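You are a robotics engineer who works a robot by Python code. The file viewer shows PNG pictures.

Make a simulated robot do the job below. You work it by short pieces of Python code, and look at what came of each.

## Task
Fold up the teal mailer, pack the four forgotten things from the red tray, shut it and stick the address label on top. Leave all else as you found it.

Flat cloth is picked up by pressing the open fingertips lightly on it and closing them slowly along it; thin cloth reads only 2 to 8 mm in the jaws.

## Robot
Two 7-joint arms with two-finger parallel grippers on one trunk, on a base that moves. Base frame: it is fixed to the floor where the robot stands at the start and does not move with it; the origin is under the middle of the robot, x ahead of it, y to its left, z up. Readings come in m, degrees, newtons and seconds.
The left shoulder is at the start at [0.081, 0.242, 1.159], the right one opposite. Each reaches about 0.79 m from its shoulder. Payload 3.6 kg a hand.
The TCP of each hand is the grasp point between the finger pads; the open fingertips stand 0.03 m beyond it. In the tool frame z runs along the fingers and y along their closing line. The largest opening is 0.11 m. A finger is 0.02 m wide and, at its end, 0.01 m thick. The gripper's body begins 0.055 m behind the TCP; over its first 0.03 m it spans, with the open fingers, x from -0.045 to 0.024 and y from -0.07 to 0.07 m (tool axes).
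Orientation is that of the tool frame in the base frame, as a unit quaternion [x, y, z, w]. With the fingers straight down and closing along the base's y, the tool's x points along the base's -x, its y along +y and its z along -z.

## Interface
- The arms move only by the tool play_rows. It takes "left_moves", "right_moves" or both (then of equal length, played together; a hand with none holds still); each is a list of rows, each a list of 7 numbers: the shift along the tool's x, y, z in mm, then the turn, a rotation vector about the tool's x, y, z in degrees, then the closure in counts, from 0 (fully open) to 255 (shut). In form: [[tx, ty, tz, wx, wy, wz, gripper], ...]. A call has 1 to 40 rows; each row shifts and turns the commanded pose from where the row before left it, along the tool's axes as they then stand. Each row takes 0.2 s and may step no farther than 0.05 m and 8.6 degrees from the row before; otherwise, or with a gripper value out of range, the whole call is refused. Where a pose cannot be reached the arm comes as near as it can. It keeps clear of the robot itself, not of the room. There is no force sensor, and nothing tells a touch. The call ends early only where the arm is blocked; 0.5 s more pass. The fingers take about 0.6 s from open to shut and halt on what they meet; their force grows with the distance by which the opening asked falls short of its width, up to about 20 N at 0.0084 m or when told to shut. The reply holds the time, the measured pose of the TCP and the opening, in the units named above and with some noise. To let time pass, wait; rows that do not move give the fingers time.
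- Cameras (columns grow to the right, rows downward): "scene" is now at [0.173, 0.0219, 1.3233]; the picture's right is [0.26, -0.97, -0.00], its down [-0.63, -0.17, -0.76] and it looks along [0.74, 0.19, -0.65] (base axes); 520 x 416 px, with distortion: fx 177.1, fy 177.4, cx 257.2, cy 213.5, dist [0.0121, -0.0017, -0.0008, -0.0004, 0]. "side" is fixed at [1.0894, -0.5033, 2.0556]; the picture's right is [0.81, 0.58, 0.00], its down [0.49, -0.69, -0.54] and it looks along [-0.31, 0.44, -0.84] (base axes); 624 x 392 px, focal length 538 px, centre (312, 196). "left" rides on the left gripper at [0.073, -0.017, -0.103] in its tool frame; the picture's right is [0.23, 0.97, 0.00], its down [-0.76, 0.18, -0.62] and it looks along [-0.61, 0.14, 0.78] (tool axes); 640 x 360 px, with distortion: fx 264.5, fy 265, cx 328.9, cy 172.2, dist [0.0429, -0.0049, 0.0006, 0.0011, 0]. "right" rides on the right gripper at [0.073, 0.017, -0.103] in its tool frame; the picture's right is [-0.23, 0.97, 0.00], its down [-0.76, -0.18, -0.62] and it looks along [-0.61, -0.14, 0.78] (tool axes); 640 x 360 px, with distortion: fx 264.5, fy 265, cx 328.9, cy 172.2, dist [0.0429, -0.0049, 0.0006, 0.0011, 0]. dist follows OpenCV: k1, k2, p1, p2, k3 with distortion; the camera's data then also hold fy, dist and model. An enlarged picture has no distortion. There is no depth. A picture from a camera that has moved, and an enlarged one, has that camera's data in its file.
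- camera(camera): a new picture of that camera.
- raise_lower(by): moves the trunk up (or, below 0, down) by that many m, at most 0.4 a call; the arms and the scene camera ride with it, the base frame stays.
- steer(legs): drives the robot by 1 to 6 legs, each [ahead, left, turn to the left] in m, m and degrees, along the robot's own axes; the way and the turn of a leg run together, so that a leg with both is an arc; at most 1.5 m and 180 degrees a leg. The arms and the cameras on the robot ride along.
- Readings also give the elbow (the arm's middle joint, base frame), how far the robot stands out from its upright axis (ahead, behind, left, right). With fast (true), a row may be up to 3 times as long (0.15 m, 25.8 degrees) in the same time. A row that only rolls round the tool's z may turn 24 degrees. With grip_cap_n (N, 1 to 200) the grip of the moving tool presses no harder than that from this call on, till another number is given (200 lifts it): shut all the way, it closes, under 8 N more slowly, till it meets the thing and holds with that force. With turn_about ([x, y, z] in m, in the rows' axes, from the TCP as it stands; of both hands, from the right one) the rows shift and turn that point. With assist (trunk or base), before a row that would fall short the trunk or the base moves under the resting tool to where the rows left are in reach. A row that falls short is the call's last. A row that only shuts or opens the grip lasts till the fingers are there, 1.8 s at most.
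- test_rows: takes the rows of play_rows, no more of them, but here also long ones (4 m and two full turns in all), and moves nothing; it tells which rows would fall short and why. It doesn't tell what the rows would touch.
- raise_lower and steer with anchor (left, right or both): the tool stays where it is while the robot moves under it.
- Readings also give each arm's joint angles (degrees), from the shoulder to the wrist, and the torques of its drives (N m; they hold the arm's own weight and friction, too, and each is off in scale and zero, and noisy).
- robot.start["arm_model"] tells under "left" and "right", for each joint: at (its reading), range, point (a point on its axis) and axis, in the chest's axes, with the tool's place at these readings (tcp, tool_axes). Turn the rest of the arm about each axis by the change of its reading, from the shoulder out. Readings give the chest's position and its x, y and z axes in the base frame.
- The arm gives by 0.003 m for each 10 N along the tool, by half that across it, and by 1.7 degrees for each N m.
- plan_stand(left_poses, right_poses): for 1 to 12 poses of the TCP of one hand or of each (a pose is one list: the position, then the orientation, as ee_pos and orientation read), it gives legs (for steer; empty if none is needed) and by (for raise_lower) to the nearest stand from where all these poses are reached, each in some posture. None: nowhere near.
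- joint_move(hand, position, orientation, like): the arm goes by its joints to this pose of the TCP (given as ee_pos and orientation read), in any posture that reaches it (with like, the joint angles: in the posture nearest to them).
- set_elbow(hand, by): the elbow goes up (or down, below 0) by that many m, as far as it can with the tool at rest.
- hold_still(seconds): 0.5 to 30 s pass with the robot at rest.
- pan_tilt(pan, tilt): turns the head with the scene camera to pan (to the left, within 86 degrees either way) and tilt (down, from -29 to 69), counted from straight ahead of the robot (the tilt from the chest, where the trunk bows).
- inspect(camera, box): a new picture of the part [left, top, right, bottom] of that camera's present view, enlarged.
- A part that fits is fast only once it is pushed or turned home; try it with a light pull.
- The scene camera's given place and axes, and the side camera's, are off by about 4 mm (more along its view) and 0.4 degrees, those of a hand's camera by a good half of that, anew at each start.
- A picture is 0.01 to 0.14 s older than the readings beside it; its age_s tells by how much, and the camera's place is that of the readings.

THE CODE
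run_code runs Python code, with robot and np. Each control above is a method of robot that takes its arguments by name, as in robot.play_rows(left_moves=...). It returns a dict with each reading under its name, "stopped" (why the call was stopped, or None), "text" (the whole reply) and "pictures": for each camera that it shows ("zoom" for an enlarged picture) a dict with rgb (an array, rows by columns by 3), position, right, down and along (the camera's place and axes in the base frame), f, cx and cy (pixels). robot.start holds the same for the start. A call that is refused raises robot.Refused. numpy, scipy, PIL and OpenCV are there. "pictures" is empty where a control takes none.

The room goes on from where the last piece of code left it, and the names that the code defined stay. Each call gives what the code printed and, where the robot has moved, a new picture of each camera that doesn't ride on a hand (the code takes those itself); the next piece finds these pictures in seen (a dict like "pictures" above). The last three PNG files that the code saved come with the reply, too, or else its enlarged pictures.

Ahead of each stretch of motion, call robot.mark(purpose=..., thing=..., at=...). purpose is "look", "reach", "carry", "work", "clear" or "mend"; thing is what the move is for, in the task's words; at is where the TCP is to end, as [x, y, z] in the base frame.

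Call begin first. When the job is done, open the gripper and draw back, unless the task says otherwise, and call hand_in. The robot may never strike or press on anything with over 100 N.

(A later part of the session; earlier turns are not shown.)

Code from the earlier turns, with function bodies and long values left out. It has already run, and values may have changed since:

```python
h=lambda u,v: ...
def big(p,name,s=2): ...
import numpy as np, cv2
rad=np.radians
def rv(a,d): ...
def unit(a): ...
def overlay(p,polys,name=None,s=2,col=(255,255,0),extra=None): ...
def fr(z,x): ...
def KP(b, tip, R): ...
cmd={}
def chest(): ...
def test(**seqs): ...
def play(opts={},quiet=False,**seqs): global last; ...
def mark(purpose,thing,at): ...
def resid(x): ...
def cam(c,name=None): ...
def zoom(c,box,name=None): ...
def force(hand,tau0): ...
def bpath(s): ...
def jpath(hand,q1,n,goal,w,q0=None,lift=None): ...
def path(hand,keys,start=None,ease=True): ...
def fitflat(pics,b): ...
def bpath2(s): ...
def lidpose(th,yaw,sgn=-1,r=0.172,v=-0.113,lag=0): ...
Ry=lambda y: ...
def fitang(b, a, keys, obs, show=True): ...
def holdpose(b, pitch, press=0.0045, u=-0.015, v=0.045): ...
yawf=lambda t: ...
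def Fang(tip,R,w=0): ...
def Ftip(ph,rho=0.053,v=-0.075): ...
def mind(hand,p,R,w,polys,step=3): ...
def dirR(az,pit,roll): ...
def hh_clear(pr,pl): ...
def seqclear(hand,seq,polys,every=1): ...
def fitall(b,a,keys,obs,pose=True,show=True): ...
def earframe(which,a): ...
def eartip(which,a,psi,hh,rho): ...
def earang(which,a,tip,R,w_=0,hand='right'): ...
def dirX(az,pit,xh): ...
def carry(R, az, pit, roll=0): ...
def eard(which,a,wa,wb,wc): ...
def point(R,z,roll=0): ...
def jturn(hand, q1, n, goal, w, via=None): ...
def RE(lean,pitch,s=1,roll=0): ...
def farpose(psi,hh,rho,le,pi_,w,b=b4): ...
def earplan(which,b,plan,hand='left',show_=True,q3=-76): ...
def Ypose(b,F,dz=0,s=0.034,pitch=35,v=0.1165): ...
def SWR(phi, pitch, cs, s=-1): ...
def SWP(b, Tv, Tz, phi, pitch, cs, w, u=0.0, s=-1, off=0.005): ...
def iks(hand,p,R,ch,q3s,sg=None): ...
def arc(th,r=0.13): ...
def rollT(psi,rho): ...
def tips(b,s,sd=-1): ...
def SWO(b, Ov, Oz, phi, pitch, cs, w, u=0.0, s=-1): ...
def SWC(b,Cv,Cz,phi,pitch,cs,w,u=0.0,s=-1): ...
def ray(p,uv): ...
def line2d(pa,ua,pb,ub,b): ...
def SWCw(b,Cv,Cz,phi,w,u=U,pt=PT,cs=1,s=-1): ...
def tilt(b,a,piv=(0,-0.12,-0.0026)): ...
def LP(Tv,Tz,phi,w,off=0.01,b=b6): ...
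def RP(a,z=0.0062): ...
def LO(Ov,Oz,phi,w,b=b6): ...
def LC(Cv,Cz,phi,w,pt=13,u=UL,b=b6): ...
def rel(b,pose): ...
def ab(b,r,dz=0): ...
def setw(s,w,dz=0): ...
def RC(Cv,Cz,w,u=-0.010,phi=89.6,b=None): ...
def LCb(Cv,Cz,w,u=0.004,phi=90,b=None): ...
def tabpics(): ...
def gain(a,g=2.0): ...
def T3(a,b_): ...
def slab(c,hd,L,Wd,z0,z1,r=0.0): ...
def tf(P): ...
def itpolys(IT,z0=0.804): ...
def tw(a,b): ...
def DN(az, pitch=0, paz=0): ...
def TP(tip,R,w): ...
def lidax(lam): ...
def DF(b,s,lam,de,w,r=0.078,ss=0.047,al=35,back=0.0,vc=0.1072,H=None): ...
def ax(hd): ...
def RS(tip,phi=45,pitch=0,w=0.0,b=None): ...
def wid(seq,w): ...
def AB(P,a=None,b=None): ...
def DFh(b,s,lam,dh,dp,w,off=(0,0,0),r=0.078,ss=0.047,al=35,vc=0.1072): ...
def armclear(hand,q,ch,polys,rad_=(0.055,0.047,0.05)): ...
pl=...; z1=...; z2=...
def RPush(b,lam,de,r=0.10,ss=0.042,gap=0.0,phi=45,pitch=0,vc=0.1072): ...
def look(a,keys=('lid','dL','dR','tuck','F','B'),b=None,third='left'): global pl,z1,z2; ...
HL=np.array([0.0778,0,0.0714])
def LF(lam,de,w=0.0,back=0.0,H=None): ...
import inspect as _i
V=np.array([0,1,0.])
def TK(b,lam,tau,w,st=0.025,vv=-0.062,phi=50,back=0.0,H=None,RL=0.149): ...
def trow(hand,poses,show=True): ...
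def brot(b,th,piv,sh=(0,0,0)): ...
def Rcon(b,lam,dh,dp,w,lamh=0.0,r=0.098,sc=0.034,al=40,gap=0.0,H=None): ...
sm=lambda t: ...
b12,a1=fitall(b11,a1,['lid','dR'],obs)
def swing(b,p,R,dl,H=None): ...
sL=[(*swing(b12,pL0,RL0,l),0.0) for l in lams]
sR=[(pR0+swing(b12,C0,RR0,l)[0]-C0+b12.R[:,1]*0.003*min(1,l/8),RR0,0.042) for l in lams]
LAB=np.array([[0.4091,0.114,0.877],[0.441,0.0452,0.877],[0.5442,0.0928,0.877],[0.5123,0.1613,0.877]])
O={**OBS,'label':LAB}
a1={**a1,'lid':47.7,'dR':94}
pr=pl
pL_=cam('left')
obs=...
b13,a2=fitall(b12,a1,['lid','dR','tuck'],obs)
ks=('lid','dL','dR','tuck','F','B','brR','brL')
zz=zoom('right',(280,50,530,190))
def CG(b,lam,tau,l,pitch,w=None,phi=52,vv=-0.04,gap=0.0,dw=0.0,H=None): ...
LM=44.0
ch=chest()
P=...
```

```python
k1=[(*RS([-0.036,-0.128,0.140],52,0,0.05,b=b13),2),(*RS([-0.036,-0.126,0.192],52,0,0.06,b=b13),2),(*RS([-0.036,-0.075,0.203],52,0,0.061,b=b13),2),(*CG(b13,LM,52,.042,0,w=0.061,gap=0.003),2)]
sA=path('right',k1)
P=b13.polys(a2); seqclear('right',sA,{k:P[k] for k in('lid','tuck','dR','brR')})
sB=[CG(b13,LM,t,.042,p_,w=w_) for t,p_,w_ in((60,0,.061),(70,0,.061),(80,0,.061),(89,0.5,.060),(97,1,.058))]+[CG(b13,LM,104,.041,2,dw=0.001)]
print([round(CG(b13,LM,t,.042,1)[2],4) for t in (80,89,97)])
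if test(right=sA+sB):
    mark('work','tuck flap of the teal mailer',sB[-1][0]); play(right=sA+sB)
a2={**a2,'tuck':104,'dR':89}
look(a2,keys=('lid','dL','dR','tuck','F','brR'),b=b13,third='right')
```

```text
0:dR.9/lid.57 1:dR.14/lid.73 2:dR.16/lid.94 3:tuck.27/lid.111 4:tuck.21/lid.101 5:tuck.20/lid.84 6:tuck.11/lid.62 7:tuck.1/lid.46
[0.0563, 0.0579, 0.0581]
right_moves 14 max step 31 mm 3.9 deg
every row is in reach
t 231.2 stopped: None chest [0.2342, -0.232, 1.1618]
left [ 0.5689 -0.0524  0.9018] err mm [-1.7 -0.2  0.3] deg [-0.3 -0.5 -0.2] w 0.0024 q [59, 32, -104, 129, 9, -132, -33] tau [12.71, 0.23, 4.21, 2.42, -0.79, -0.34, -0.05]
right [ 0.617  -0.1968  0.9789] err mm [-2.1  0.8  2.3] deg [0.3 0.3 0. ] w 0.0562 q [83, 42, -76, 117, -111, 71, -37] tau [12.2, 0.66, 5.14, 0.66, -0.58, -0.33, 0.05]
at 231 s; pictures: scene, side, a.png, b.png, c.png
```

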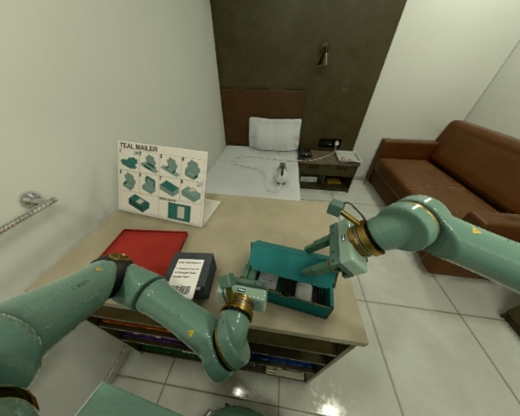

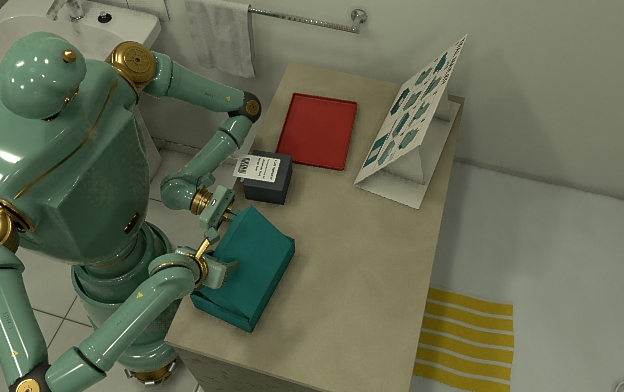

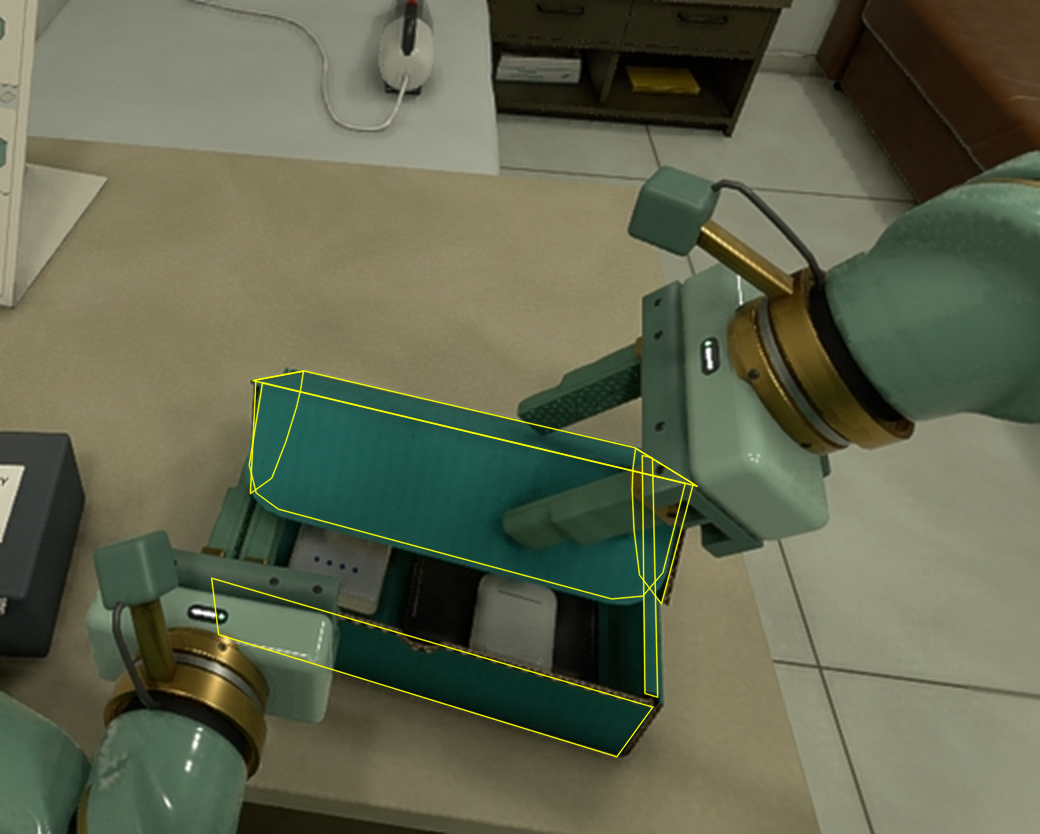

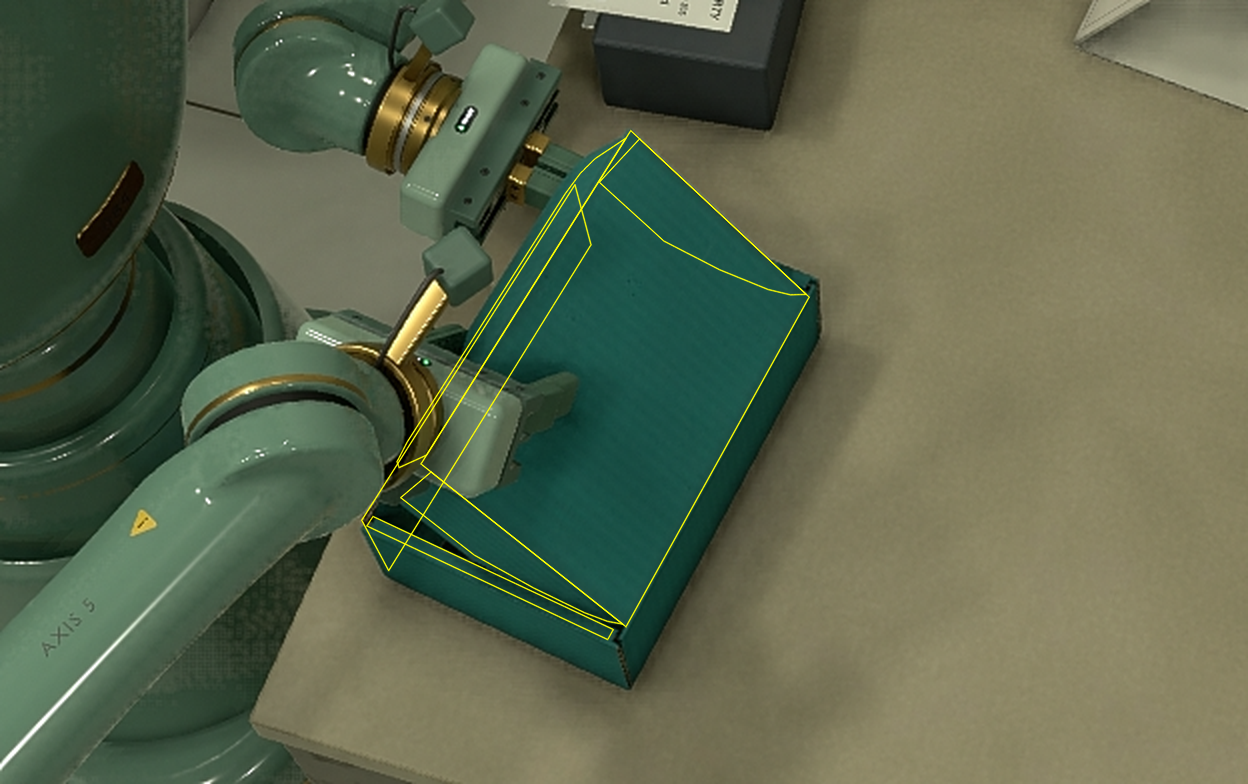

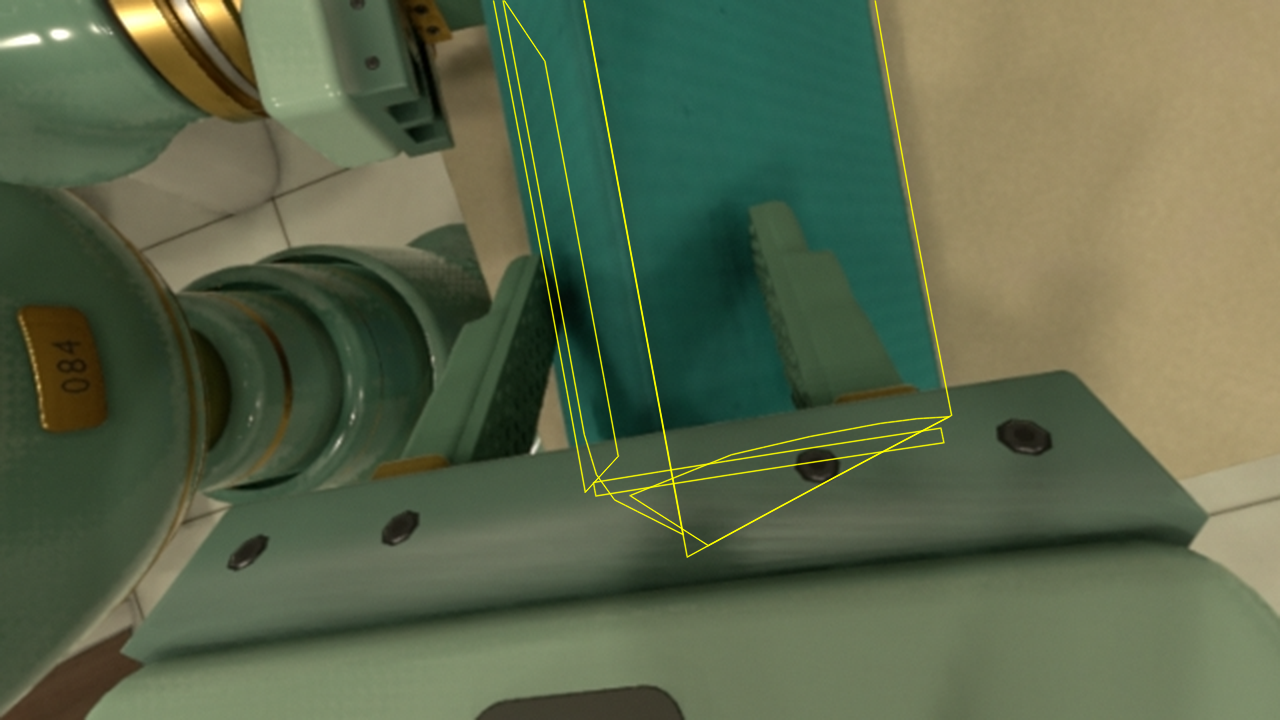

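```python
pr=pl; pL_=cam('left')
def lineres(p,A,B,uv):
    d=ray(p,*uv) if True else None
    return d
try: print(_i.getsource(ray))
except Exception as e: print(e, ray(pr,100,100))
PP={}
for t in (96,104):
    PP['t%d'%t]=b13.polys({**a2,'tuck':t})['tuck']
overlay(pL_,PP,'a.png'); zz=zoom('right',(200,0,440,240)); overlay(zz,PP,'b.png')
```

```text
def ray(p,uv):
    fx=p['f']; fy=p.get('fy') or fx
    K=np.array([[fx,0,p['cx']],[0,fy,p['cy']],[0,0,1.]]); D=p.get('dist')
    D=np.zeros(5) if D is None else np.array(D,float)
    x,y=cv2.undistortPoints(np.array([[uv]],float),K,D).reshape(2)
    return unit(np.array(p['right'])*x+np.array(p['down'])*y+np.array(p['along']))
at 231 s; pictures: a.png, b.png
```

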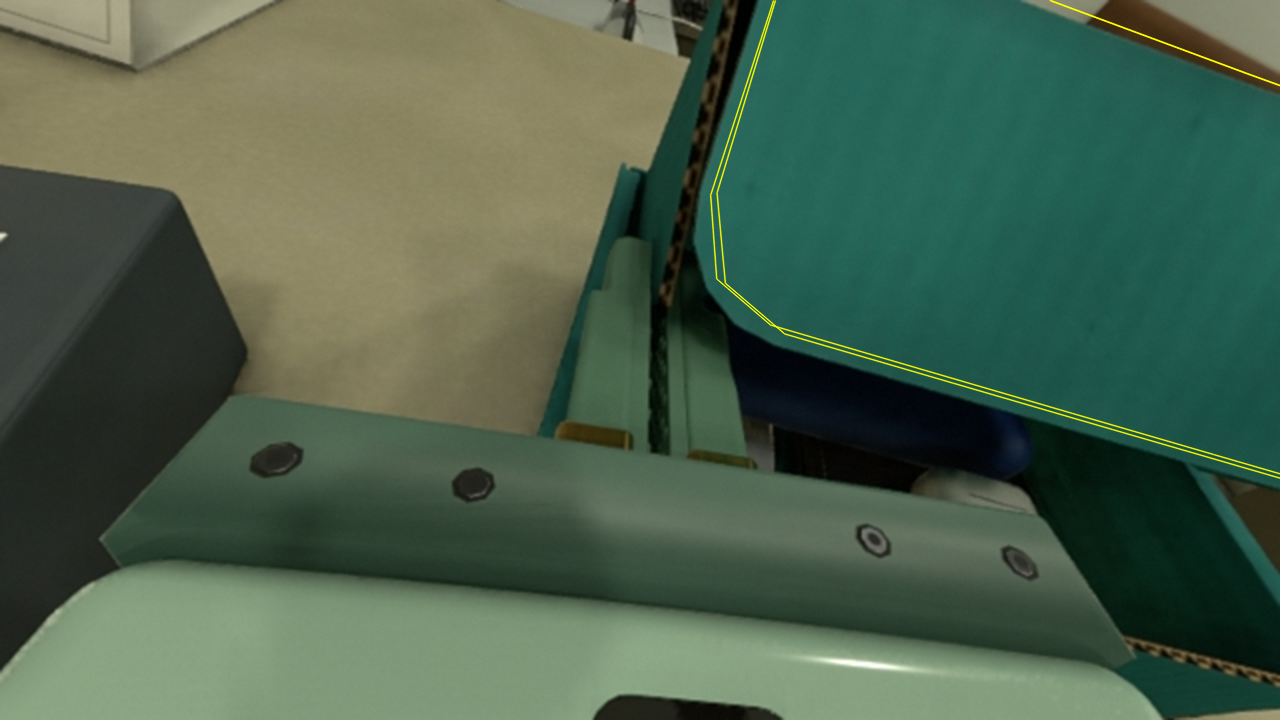

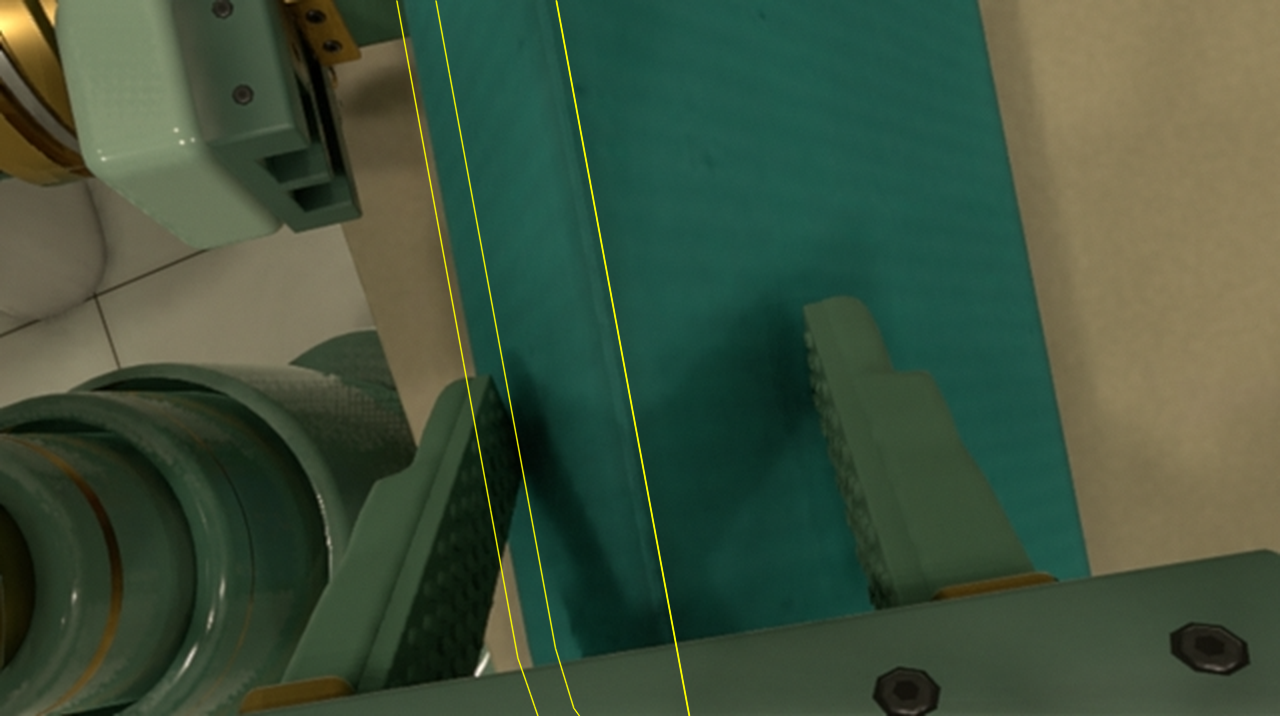

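```python
za=zoom('side',(222,138,302,212)); zb=zoom('scene',(110,180,220,232)); zc=zoom('scene',(150,240,230,310))
overlay(za,{'l':LAB},'a.png'); overlay(zb,{},'b.png'); overlay(zc,{'l':LAB},'c.png')
def HZ(tip,az,pitch=0,w=0.0,ysg=-1,roll=0):
    z=np.array([np.cos(rad(az))*np.cos(rad(pitch)),np.sin(rad(az))*np.cos(rad(pitch)),-np.sin(rad(pitch))]); x=ysg*np.array([-np.sin(rad(az)),np.cos(rad(az)),0])
    R=fr(z,x)@rv([0,0,1],roll); return (np.array(tip)-0.03*R[:,2],R,w)
ch=chest()
for az in (25,10,-5,-20):
    for ysg in(-1,1):
        q=HZ([0.445,0.0888,0.877],az,0,0.02,ysg); q2=HZ(b13.p(-0.035,-0.018,0.087),az-14.8,0,0,ysg)
        print(az,ysg,iks('left',q[0],q[1],ch,[-110,-80,-50],-1),'|',iks('left',q2[0],q2[1],ch,[-100,-70],-1))
```

```text
25 -1 [[35, 57, -110, 135, -18, -144, -107], [9, 58, -80, 135, -41, -118, -127], [-17, 51, -50, 135, -59, -94, -141]] | [[46, 12, -100, 111, -12, -126, -137], [15, 9, -70, 111, -52, -84, -170]]
25 1 [[35, 57, -110, 135, -18, -144, 73], [9, 58, -80, 135, -41, -118, 53], [-17, 51, -50, 135, -59, -94, 39]] | [[46, 12, -100, 111, -12, -126, 43], [15, 9, -70, 111, -52, -84, 10]]
10 -1 [[34, 69, -110, 135, -46, -112, -117], [8, 70, -80, 135, -56, -99, -125], [-19, 65, -50, 135, -66, -83, -131]] | [[47, 23, -100, 118, -26, -101, -148], [18, 20, -70, 118, -49, -68, -175]]
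10 1 [[34, 69, -110, 135, -46, -112, 63], [8, 70, -80, 135, -56, -99, 55], [-19, 65, -50, 135, -66, -83, 49]] | [[47, 23, -100, 118, -26, -101, 32], [18, 20, -70, 118, -49, -68, 5]]
-5 -1 [[37, 79, -110, 132, -66, -89, -114], [9, 80, -80, 132, -71, -82, -116], [-18, 77, -50, 132, -77, -74, -118]] | [[50, 33, -100, 122, -37, -76, -152], [23, 31, -70, 122, -48, -50, -176]]
-5 1 [[37, 79, -110, 132, -66, -89, 66], [9, 80, -80, 132, -71, -82, 64], [-18, 77, -50, 132, -77, -74, 62]] | [[50, 33, -100, 122, -37, -76, 28], [23, 31, -70, 122, -48, -50, 4]]
-20 -1 [[42, 86, -110, 126, -87, -73, -102], [13, 86, -80, 126, -90, -70, -102], [-15, 85, -50, 126, -92, -67, -102]] | [[55, 41, -100, 121, -50, -51, -148], [29, 39, -70, 121, -52, -29, -172]]
-20 1 [[42, 86, -110, 126, -87, -73, 78], [13, 86, -80, 126, -90, -70, 78], [-15, 85, -50, 126, -92, -67, 78]] | [[55, 41, -100, 121, -50, -51, 32], [29, 39, -70, 121, -52, -29, 8]]
at 231 s; pictures: a.png, b.png, c.png
```

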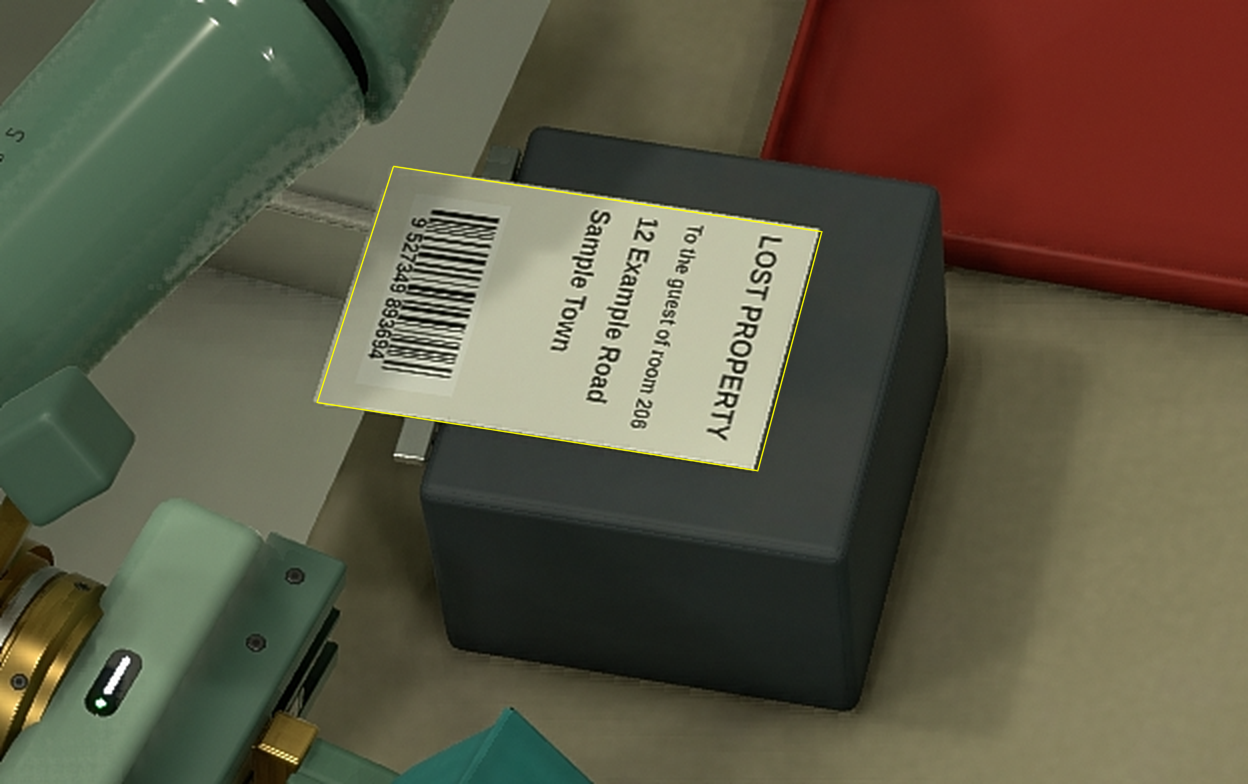

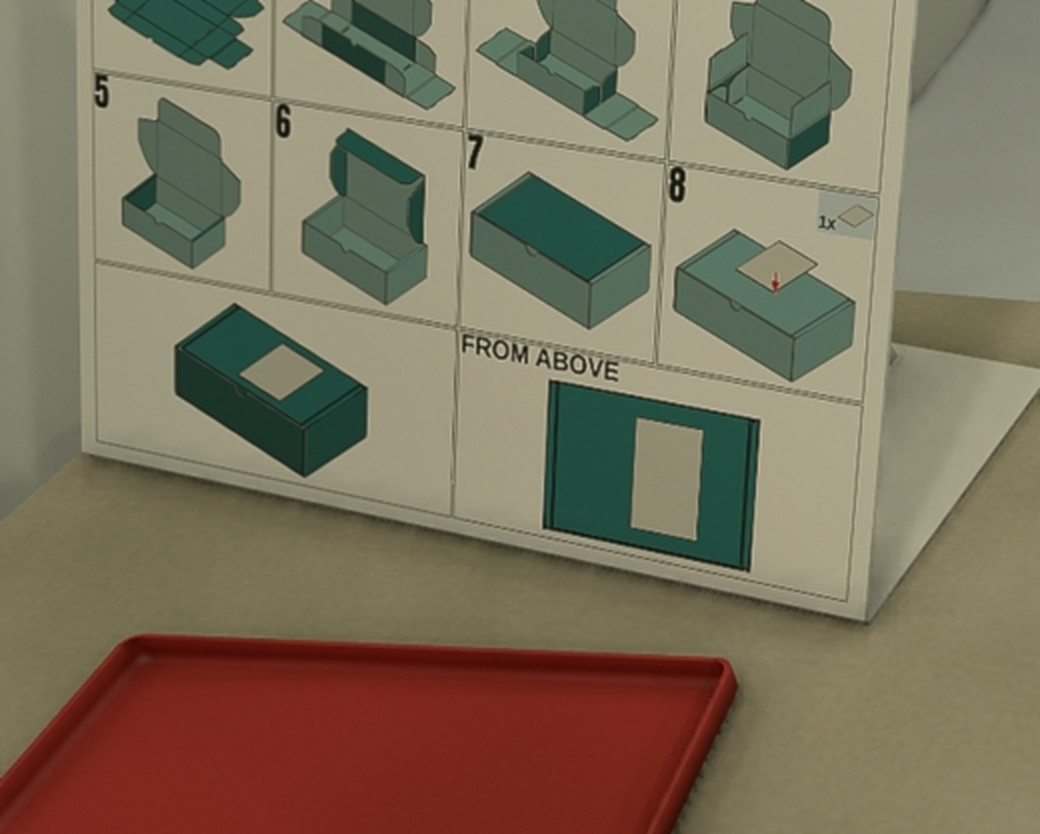

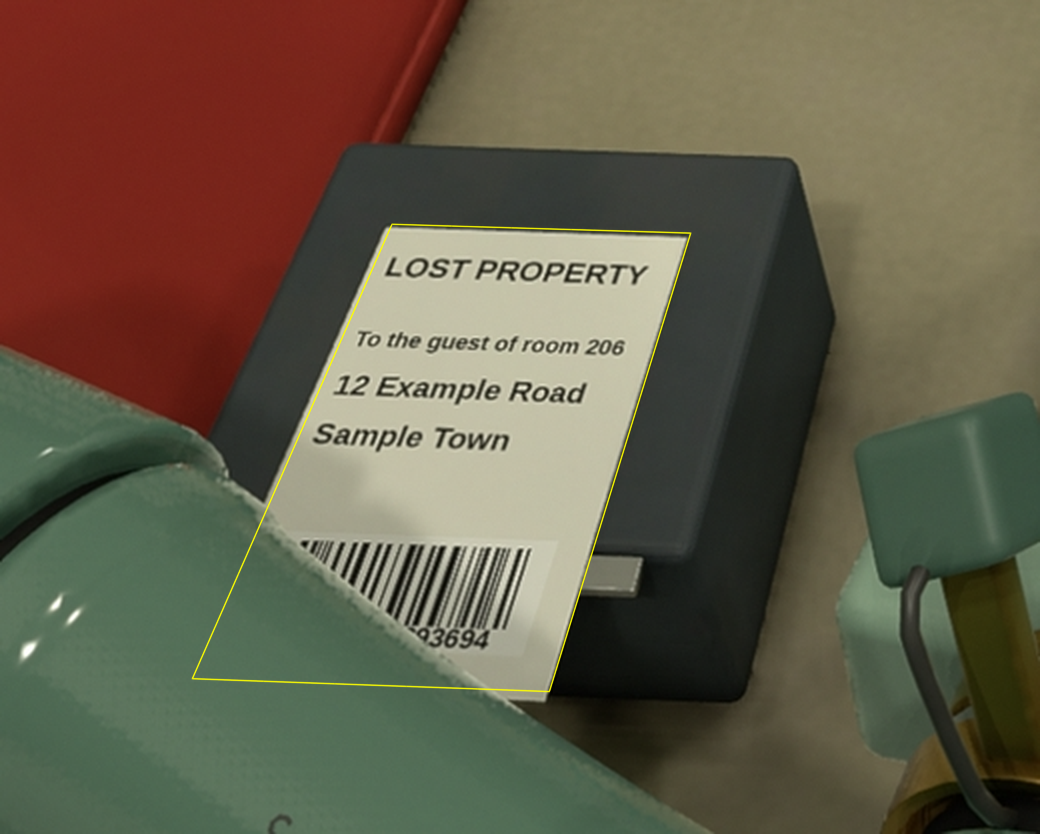

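```python
pL0,RL0=cmd['left'][:2]; zL=RL0[:,2]
lc=LAB.mean(0); la=unit((LAB[2]+LAB[3])/2-(LAB[0]+LAB[1])/2); lf=(LAB[0]+LAB[1])/2; print(lc,la,lf,np.degrees(np.arctan2(la[1],la[0])))
AZ=8; dz=np.array([np.cos(rad(AZ)),np.sin(rad(AZ)),0])
gtip=lf+0.020*la
preL=HZ(gtip-0.042*dz,AZ,0,0.03,1)
kL=[(pL0-0.003*zL,RL0,0.016,2),(pL0-0.105*zL+[0,0,0.004],RL0,0.018,4),(*HZ([0.432,-0.020,0.905],0,5,0.024,1,-45),6),(*HZ([0.396,0.040,0.884],2,1,0.03,1,-12),4),(*preL,3)]
print((HZ([0,0,0],14,9,0,1,-90)[1]-RL0).round(2))
sL=path('left',kL)
P=b13.polys({**a2,'tuck':106}); seqclear('left',sL,{**O,**{k:P[k] for k in('tuck','F','brL')}})
print(len(sL),test(left=sL+[HZ(gtip,AZ,0,0.03,1)]))
```

```text
[0.47665  0.103325 0.877   ] [0.90856397 0.41774574 0.        ] [0.42505 0.0796  0.877  ] 24.69234834836704
[[-0.31 -0.49  0.  ]
 [-0.13  1.94 -0.  ]
 [-1.97 -0.05  0.02]]
0:tuck.11/F.25 1:tuck.10/F.27 2:tuck.10/F.43 3:tuck.9/label.66 4:tuck.38/label.82 5:F.53/label.94 6:F.58/label.97 7:F.63/label.100 8:F.67/label.103 9:F.70/label.105 10:F.73/label.107 11:F.75/label.107 12:F.77/label.107 13:F.79/label.105 14:F.80/label.103 15:F.82/label.103 16:F.83/label.104 17:F.84/label.105 18:label.83/label.108 19:label.82/label.110 20:label.82/label.109 21:label.81/label.109 22:label.79/label.107 23:label.75/label.108 24:label.69/label.109 25:label.63/label.108 26:label.57/label.107 27:label.53/label.111 28:label.48/label.115 29:label.46/label.118 30:label.45/label.119 31:label.42/t.115 32:label.35/t.108 33:label.27/t.100 34:label.23/t.95
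left_moves 36 max step 42 mm 8.3 deg
left hand would fall short: row 4, 5, 6, 7, 8, 9, 10, 11, 12, 13, 14, 26, 28, 29, 30 (row 4: the arm would meet the robot's body; short by 0.019 m and 0.0 degrees; another posture of the arm reaches the last pose; with assist the robot looks for a place from which the rows are in reach)
35 False
at 231 s; pictures: scene, side
```

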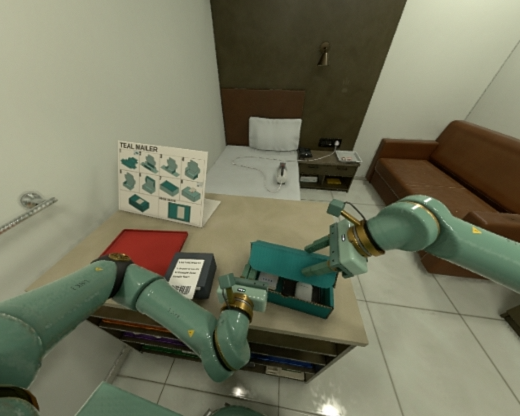

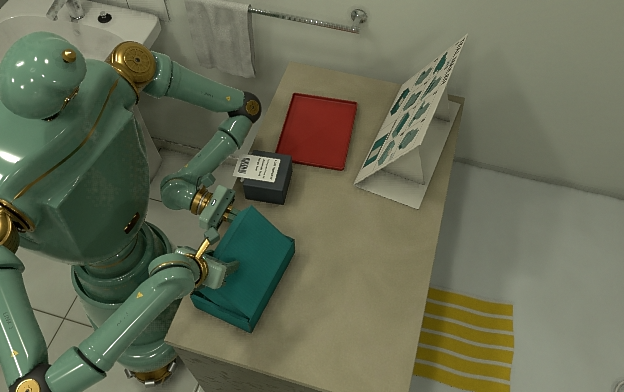

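```python
print((HZ([0,0,0],14,9,0,1,90)[1]-RL0).round(2))
kL=[(pL0-0.003*zL,RL0,0.014,2),(pL0-0.056*zL+[0,0,0.002],RL0,0.014,2),(*HZ([0.528,-0.030,0.925],10,8,0.018,1,82),2),(*HZ([0.455,-0.005,0.925],0,5,0.024,1,50),4),(*HZ([0.400,0.045,0.895],2,1,0.03,1,16),4),(*preL,3)]
sL=path('left',kL)
P=b13.polys({**a2,'tuck':106}); seqclear('left',sL,{**O,**{k:P[k] for k in('tuck','F','brL')}}); seqclear('left',sL[:8],{k:P[k] for k in('dL',)})
print(len(sL),test(left=sL+[HZ(gtip,AZ,0,0.03,1)]))
```

```text
[[-0.   -0.01  0.  ]
 [-0.05 -0.   -0.  ]
 [ 0.   -0.05  0.02]]
0:tuck.11/F.25 1:tuck.10/F.27 2:tuck.11/F.51 3:tuck.12/label.66 4:tuck.20/label.57 5:tuck.32/label.44 6:tuck.47/label.42 7:dispT.55/label.48 8:dispT.50/label.57 9:label.48/label.66 10:label.46/label.71 11:label.40/label.77 12:label.33/label.86 13:label.32/label.97 14:label.33/label.105 15:label.31/t.106 16:label.27/t.101 17:label.23/t.97 18:label.23/t.95
0:dL.3/dL.53 1:dL.6/dL.55 2:dL.6/dL.78 3:dL.19/dL.108 4:dL.26/dL.115 5:dL.35/dL.120 6:dL.49/dL.133 7:dL.65/dL.148
left_moves 20 max step 42 mm 7.3 deg
left hand would fall short: row 4, 5, 9, 10, 11 (row 4: the arm would meet the robot's body; short by 0.022 m and 0.0 degrees; another posture of the arm reaches the last pose; with assist the robot looks for a place from which the rows are in reach)
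19 False
at 231 s; pictures: scene, side
```

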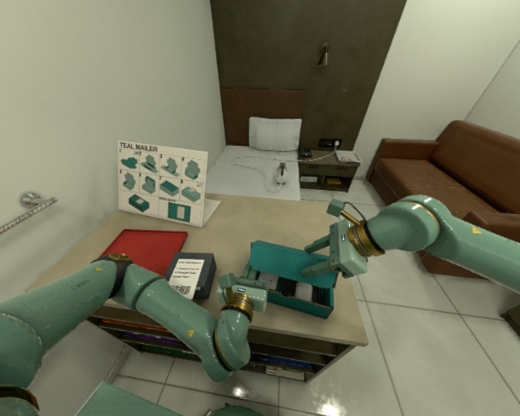

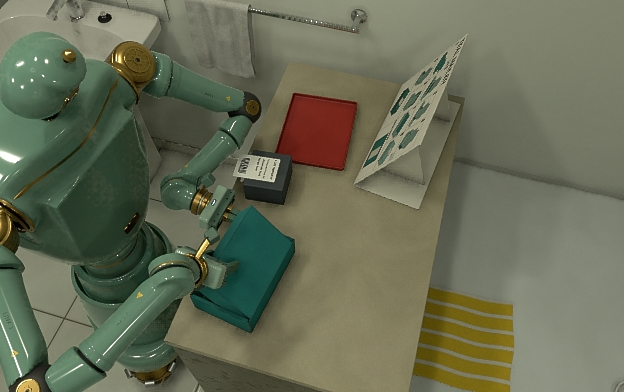

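```python
tL0=pL0+0.03*zL
def LY(back,yaw,w,d=(0,0,0)):
    R=rv([0,0,1],yaw)@RL0; t=tL0-back*zL+np.array(d); return (t-0.03*R[:,2],R,w)
kL=[(*LY(0.002,0,0.014),1),(*LY(0.018,-4,0.02),1),(*LY(0.052,-14,0.02,(0,0,0.002)),2),(*HZ([0.535,-0.028,0.922],-8,7,0.02,1,84),2),(*HZ([0.462,0.000,0.928],-14,5,0.024,1,52),4),(*HZ([0.402,0.045,0.897],-4,1,0.03,1,18),4),(*preL,3)]
sL=path('left',kL)
seqclear('left',sL,{**O,**{k:P[k] for k in('tuck','F','brL')}}); seqclear('left',sL[:8],{k:P[k] for k in('dL',)})
print(len(sL),test(left=sL+[HZ(gtip,AZ,0,0.03,1)]))
for i in range(0,len(sL),3):
    print(i,[ (q[2],armclear('left',q,ch,O)[2][:2]) for q in iks('left',sL[i][0],sL[i][1],ch,[-120,-100,-80],-1)])
```

```text
0:tuck.10/F.26 1:tuck.10/F.44 2:tuck.11/dispT.43 3:tuck.12/label.44 4:tuck.18/label.32 5:tuck.30/label.25 6:tuck.45/label.21 7:dispT.45/label.18 8:label.44/label.24 9:label.41/label.35 10:label.36/label.43 11:label.36/label.51 12:label.31/label.61 13:label.28/label.77 14:label.28/label.92 15:label.28/label.99 16:label.25/t.97 17:label.23/t.95 18:label.22/t.95 19:label.23/t.95
0:dL.6/dL.54 1:dL.10/dL.70 2:dL.9/dL.88 3:dL.15/dL.103 4:dL.23/dL.112 5:dL.33/dL.120 6:dL.47/dL.133 7:dL.63/dL.148
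left_moves 21 max step 42 mm 7.6 deg
left hand would fall short: row 7, 8, 9, 10, 11 (row 7: joint 4 at its end (1 is at the shoulder); short by 0.016 m and 5.0 degrees; another posture of the arm reaches the last pose; with assist the robot looks for a place from which the rows are in reach)
20 False
0 [(-120, ['dispT.90', 'label.58']), (-100, ['dispT.62', 'label.39']), (-80, ['label.81', 'label.52'])]
3 [(-120, ['dispT.104', 'label.70']), (-100, ['t.116', 'label.76']), (-80, ['t.119', 'label.94'])]
6 []
9 []
12 []
15 [(-120, ['t.246', 'label.187']), (-100, ['t.261', 'label.187']), (-80, ['t.275', 'label.189'])]
18 [(-120, ['t.221', 'label.179']), (-100, ['t.240', 'label.184']), (-80, ['t.258', 'label.186'])]
at 231 s; pictures: scene, side
```

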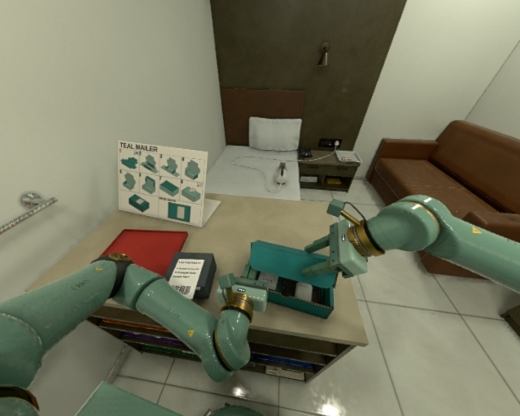

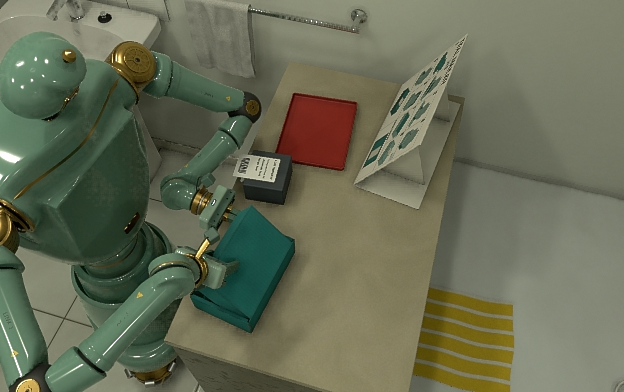

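```python
kL=[(*LY(0.002,0,0.014),1),(*LY(0.018,-4,0.02),1),(*LY(0.052,-14,0.02,(0,0,0.002)),2),(*HZ([0.532,-0.029,0.918],-6,7,0.02,1,86),2)]
sL=[LY(0,0,0.0)]+path('left',kL)
OFF=np.array([0.0015,-0.0005,-0.0018])
def CGo(*a,**k):
    p,R,w=CG(b13,*a,**k); return (p+OFF,R,w)
sR=[CGo(45,105.5,.041,2,dw=-0.0005)]*4+[CGo(l,106,.040,2+(l-45)*0.78,dw=-0.0015) for l in (48,53,58)]
print([round(s[2],4) for s in sR],len(sL),len(sR))
for i,l in enumerate((44,45,45,45,48,53,58)):
    P=b13.polys({**a2,'lid':l+1.7,'tuck':106}); seqclear('left',[sL[i]],{**O,**{k:P[k] for k in('tuck','dL','lid')}})
P=b13.polys({**a2,'lid':73,'tuck':100}); seqclear('left',[sL[-1]],{k:P[k] for k in('tuck','dL','lid')}); print('hh',hh_clear(CGo(70,106,.039,21),sL[-1]))
print(test(left=sL,right=sR))
```

```text
[0.0552, 0.0552, 0.0552, 0.0552, 0.0535, 0.0546, 0.0558] 7 7
0:dL.0/tuck.37
0:dL.6/tuck.38
0:tuck.8/dispT.44
0:tuck.8/dispT.42
0:tuck.6/label.44
0:tuck.17/label.30
0:tuck.26/label.24
0:lid.20/tuck.106
hh 0.13749005691043362
left_moves 7 max step 19 mm 5.1 deg
right_moves 7 max step 12 mm 3.9 deg
every row is in reach
True
at 231 s; pictures: scene, side
```

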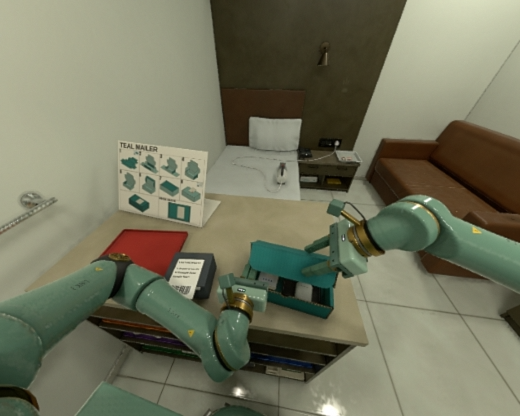

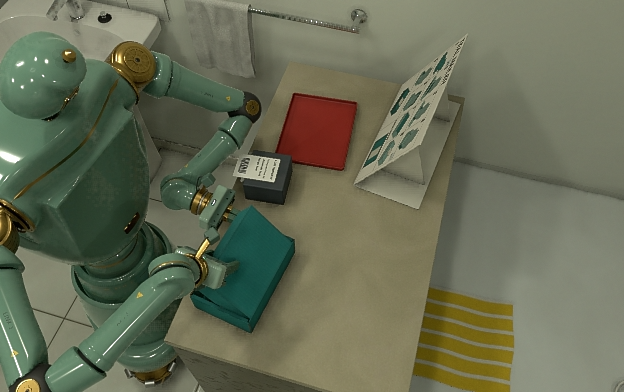

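```python
from scipy.optimize import brentq
W0=cmd['right'][2]; print(W0)
def CGw(b,lam,tau,l,off=OFF,tight=0.0005):
    pt=brentq(lambda p_: CG(b,lam,tau,l,p_)[2]-W0-tight,-15,45); p,R,w=CG(b,lam,tau,l,pt,w=W0); print(round(pt,1),end=' '); return (p+off,R,W0)
r0=CGw(b13,45,105.5,.0415)
sL=[LY(0,0,0.0),LY(0,0,0.012)]+path('left',kL,start=LY(0,0,0.012))
sR=[r0]*5+[CGw(b13,l,106,.040) for l in (47.5,52.5,58)]
print(len(sL),len(sR),[round(s[2],3) for s in sL])
if test(left=sL,right=sR):
    mark('work','lid of the teal mailer',sR[-1][0]); play(left=sL,right=sR)
a2={**a2,'tuck':106,'dR':89,'dL':89,'lid':59.7}
look(a2,keys=('lid','dL','dR','tuck','F','brR'),b=b13,third='right')
```

```text
0.05604699262974219
1.8 2.3 7.3 12.8 8 8 [0.0, 0.012, 0.014, 0.02, 0.02, 0.02, 0.02, 0.02]
left_moves 8 max step 19 mm 5.1 deg
right_moves 8 max step 13 mm 5.5 deg
every row is in reach
t 233.6 stopped: None chest [0.2348, -0.2321, 1.1611]
left [ 0.5001 -0.0264  0.9192] err mm [-2.3 -0.5 -2.5] deg [0.1 0.4 0. ] w 0.0195 q [74, 48, -132, 144, -16, -113, -33] tau [10.45, 1.88, 3.33, 3.17, -1.24, -0.78, 0.03]
right [ 0.5996 -0.1999  0.9492] err mm [-3.   1.4  2.2] deg [ 0.3 -0.4 -0.2] w 0.0572 q [79, 45, -80, 126, -129, 65, -29] tau [12.21, 0.41, 5.12, 0.96, -0.19, -0.22, -0.01]
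at 234 s; pictures: scene, side, a.png, b.png, c.png
```

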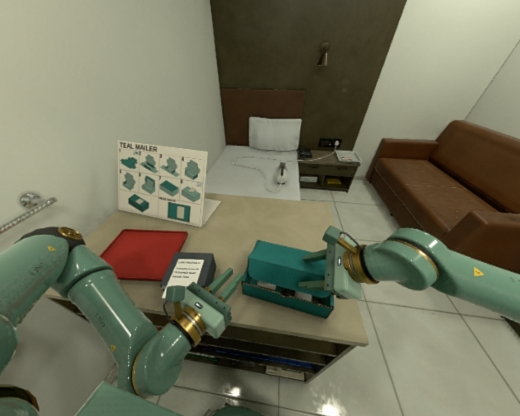

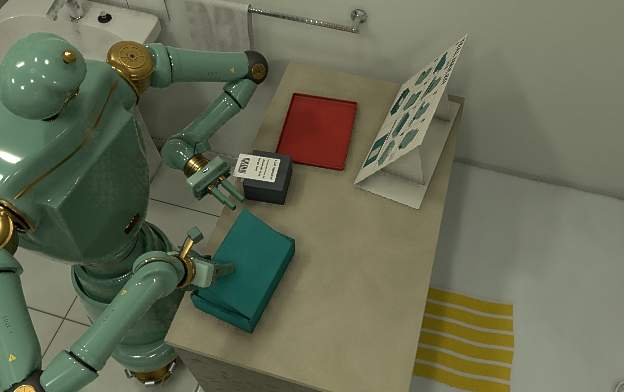

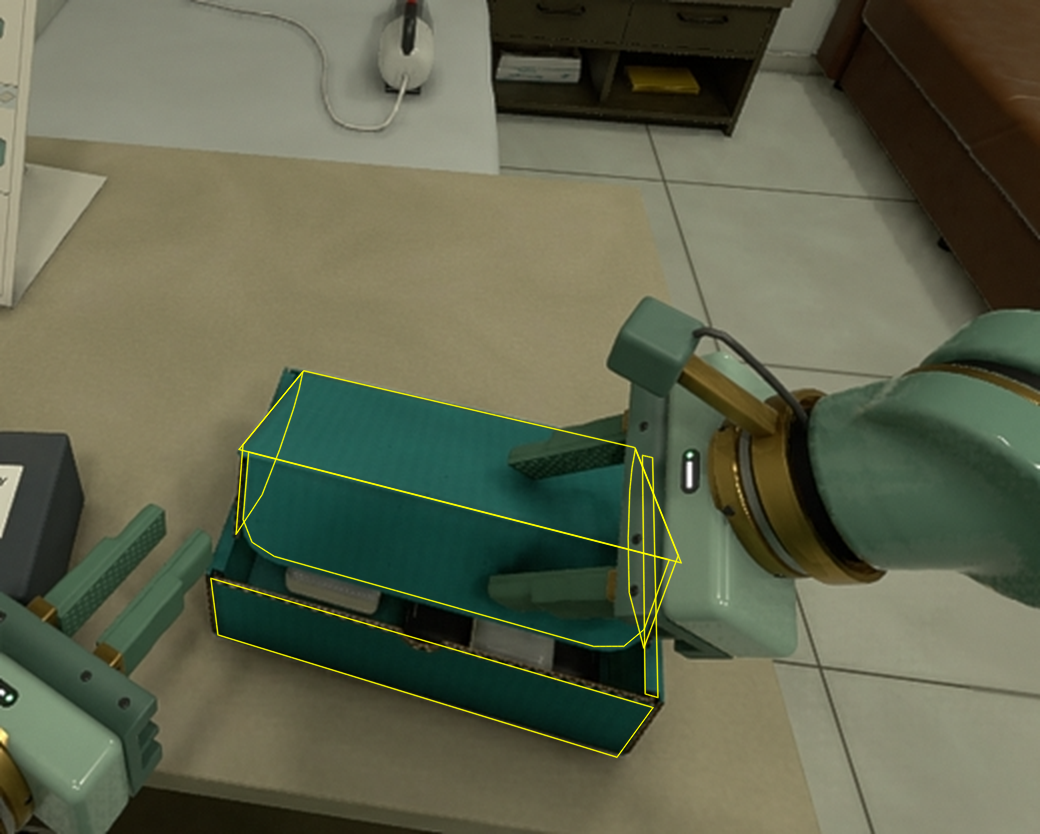

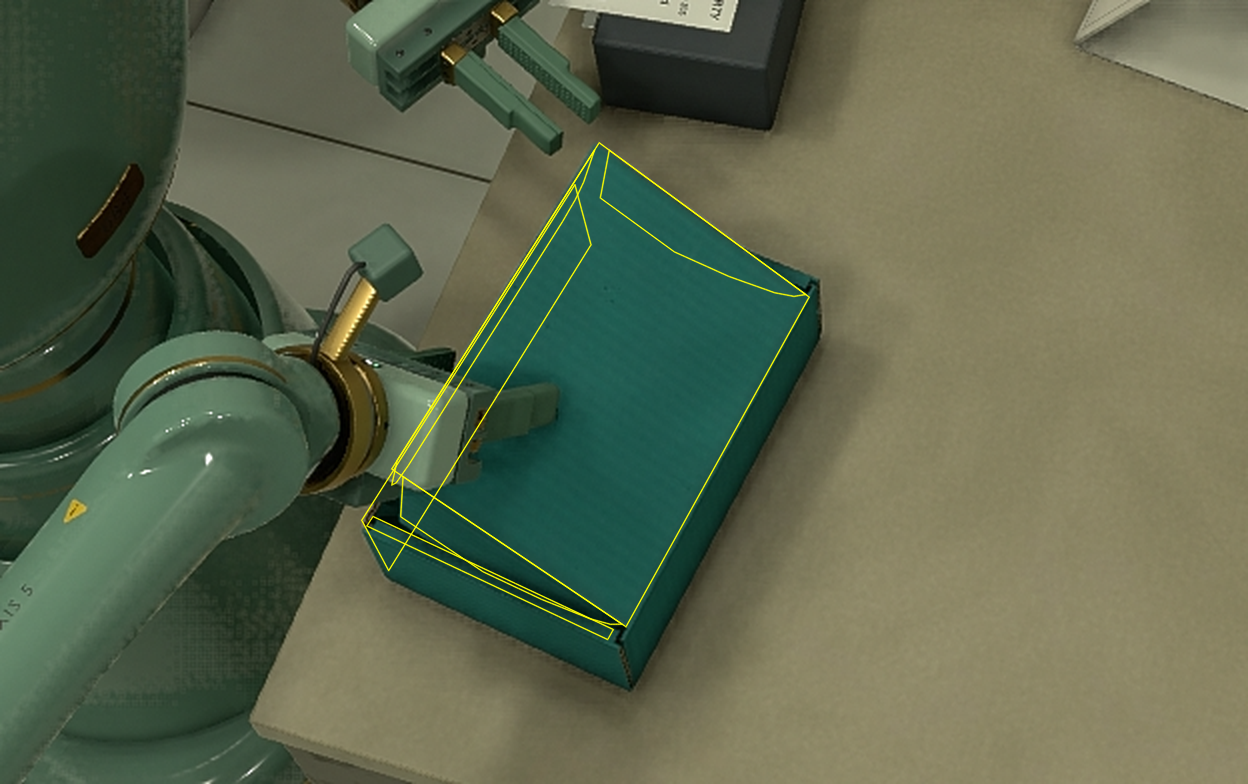

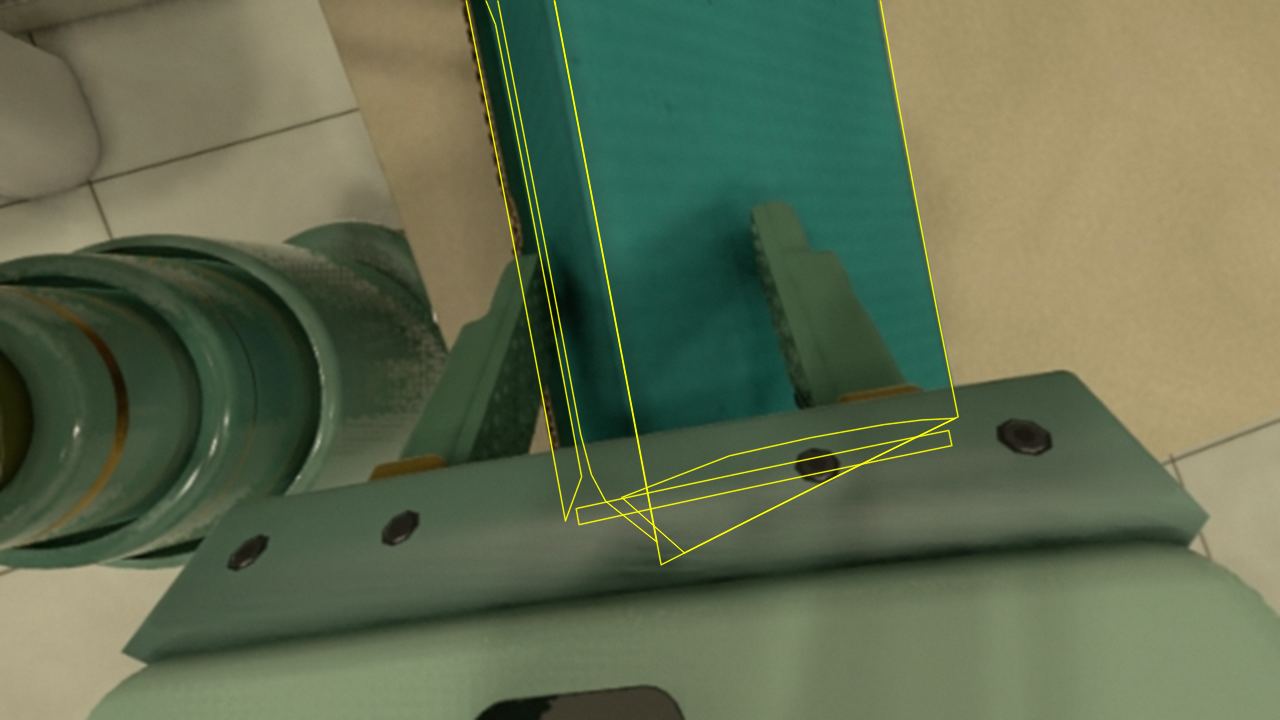

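```python
sR=[CGw(b13,l,106,ll) for l,ll in ((62,.0395),(66.5,.039),(70,.038))]
P=b13.polys({**a2,'lid':71.7}); seqclear('right',sR,{k:P[k] for k in('F','brR')})
if test(right=sR): play(right=sR)
a2={**a2,'lid':71.7}
look(a2,keys=('lid','dL','dR','tuck','F','brR'),b=b13,third='right')
```

```text
16.2 20.0 22.3 0:F.28/brR.73 1:F.17/brR.62 2:F.9/brR.54
right_moves 3 max step 10 mm 3.9 deg
every row is in reach
t 234.6 stopped: None chest [0.2344, -0.232, 1.1611]
left [ 0.4998 -0.0264  0.9192] err mm [-2.6 -0.5 -2.5] deg [0.1 0.4 0. ] w 0.0195 q [74, 48, -132, 144, -16, -113, -33] tau [11.25, 2.38, 3.39, 3.08, -1.35, -0.7, 0.11]
right [ 0.5909 -0.2026  0.9235] err mm [-0.7  0.7  1.3] deg [ 0.4 -0.4 -0.1] w 0.0576 q [74, 46, -83, 132, -147, 62, -23] tau [10.61, 1.76, 4.96, 0.74, -0.17, -0.04, 0.18]
at 235 s; pictures: scene, side, a.png, b.png, c.png
```

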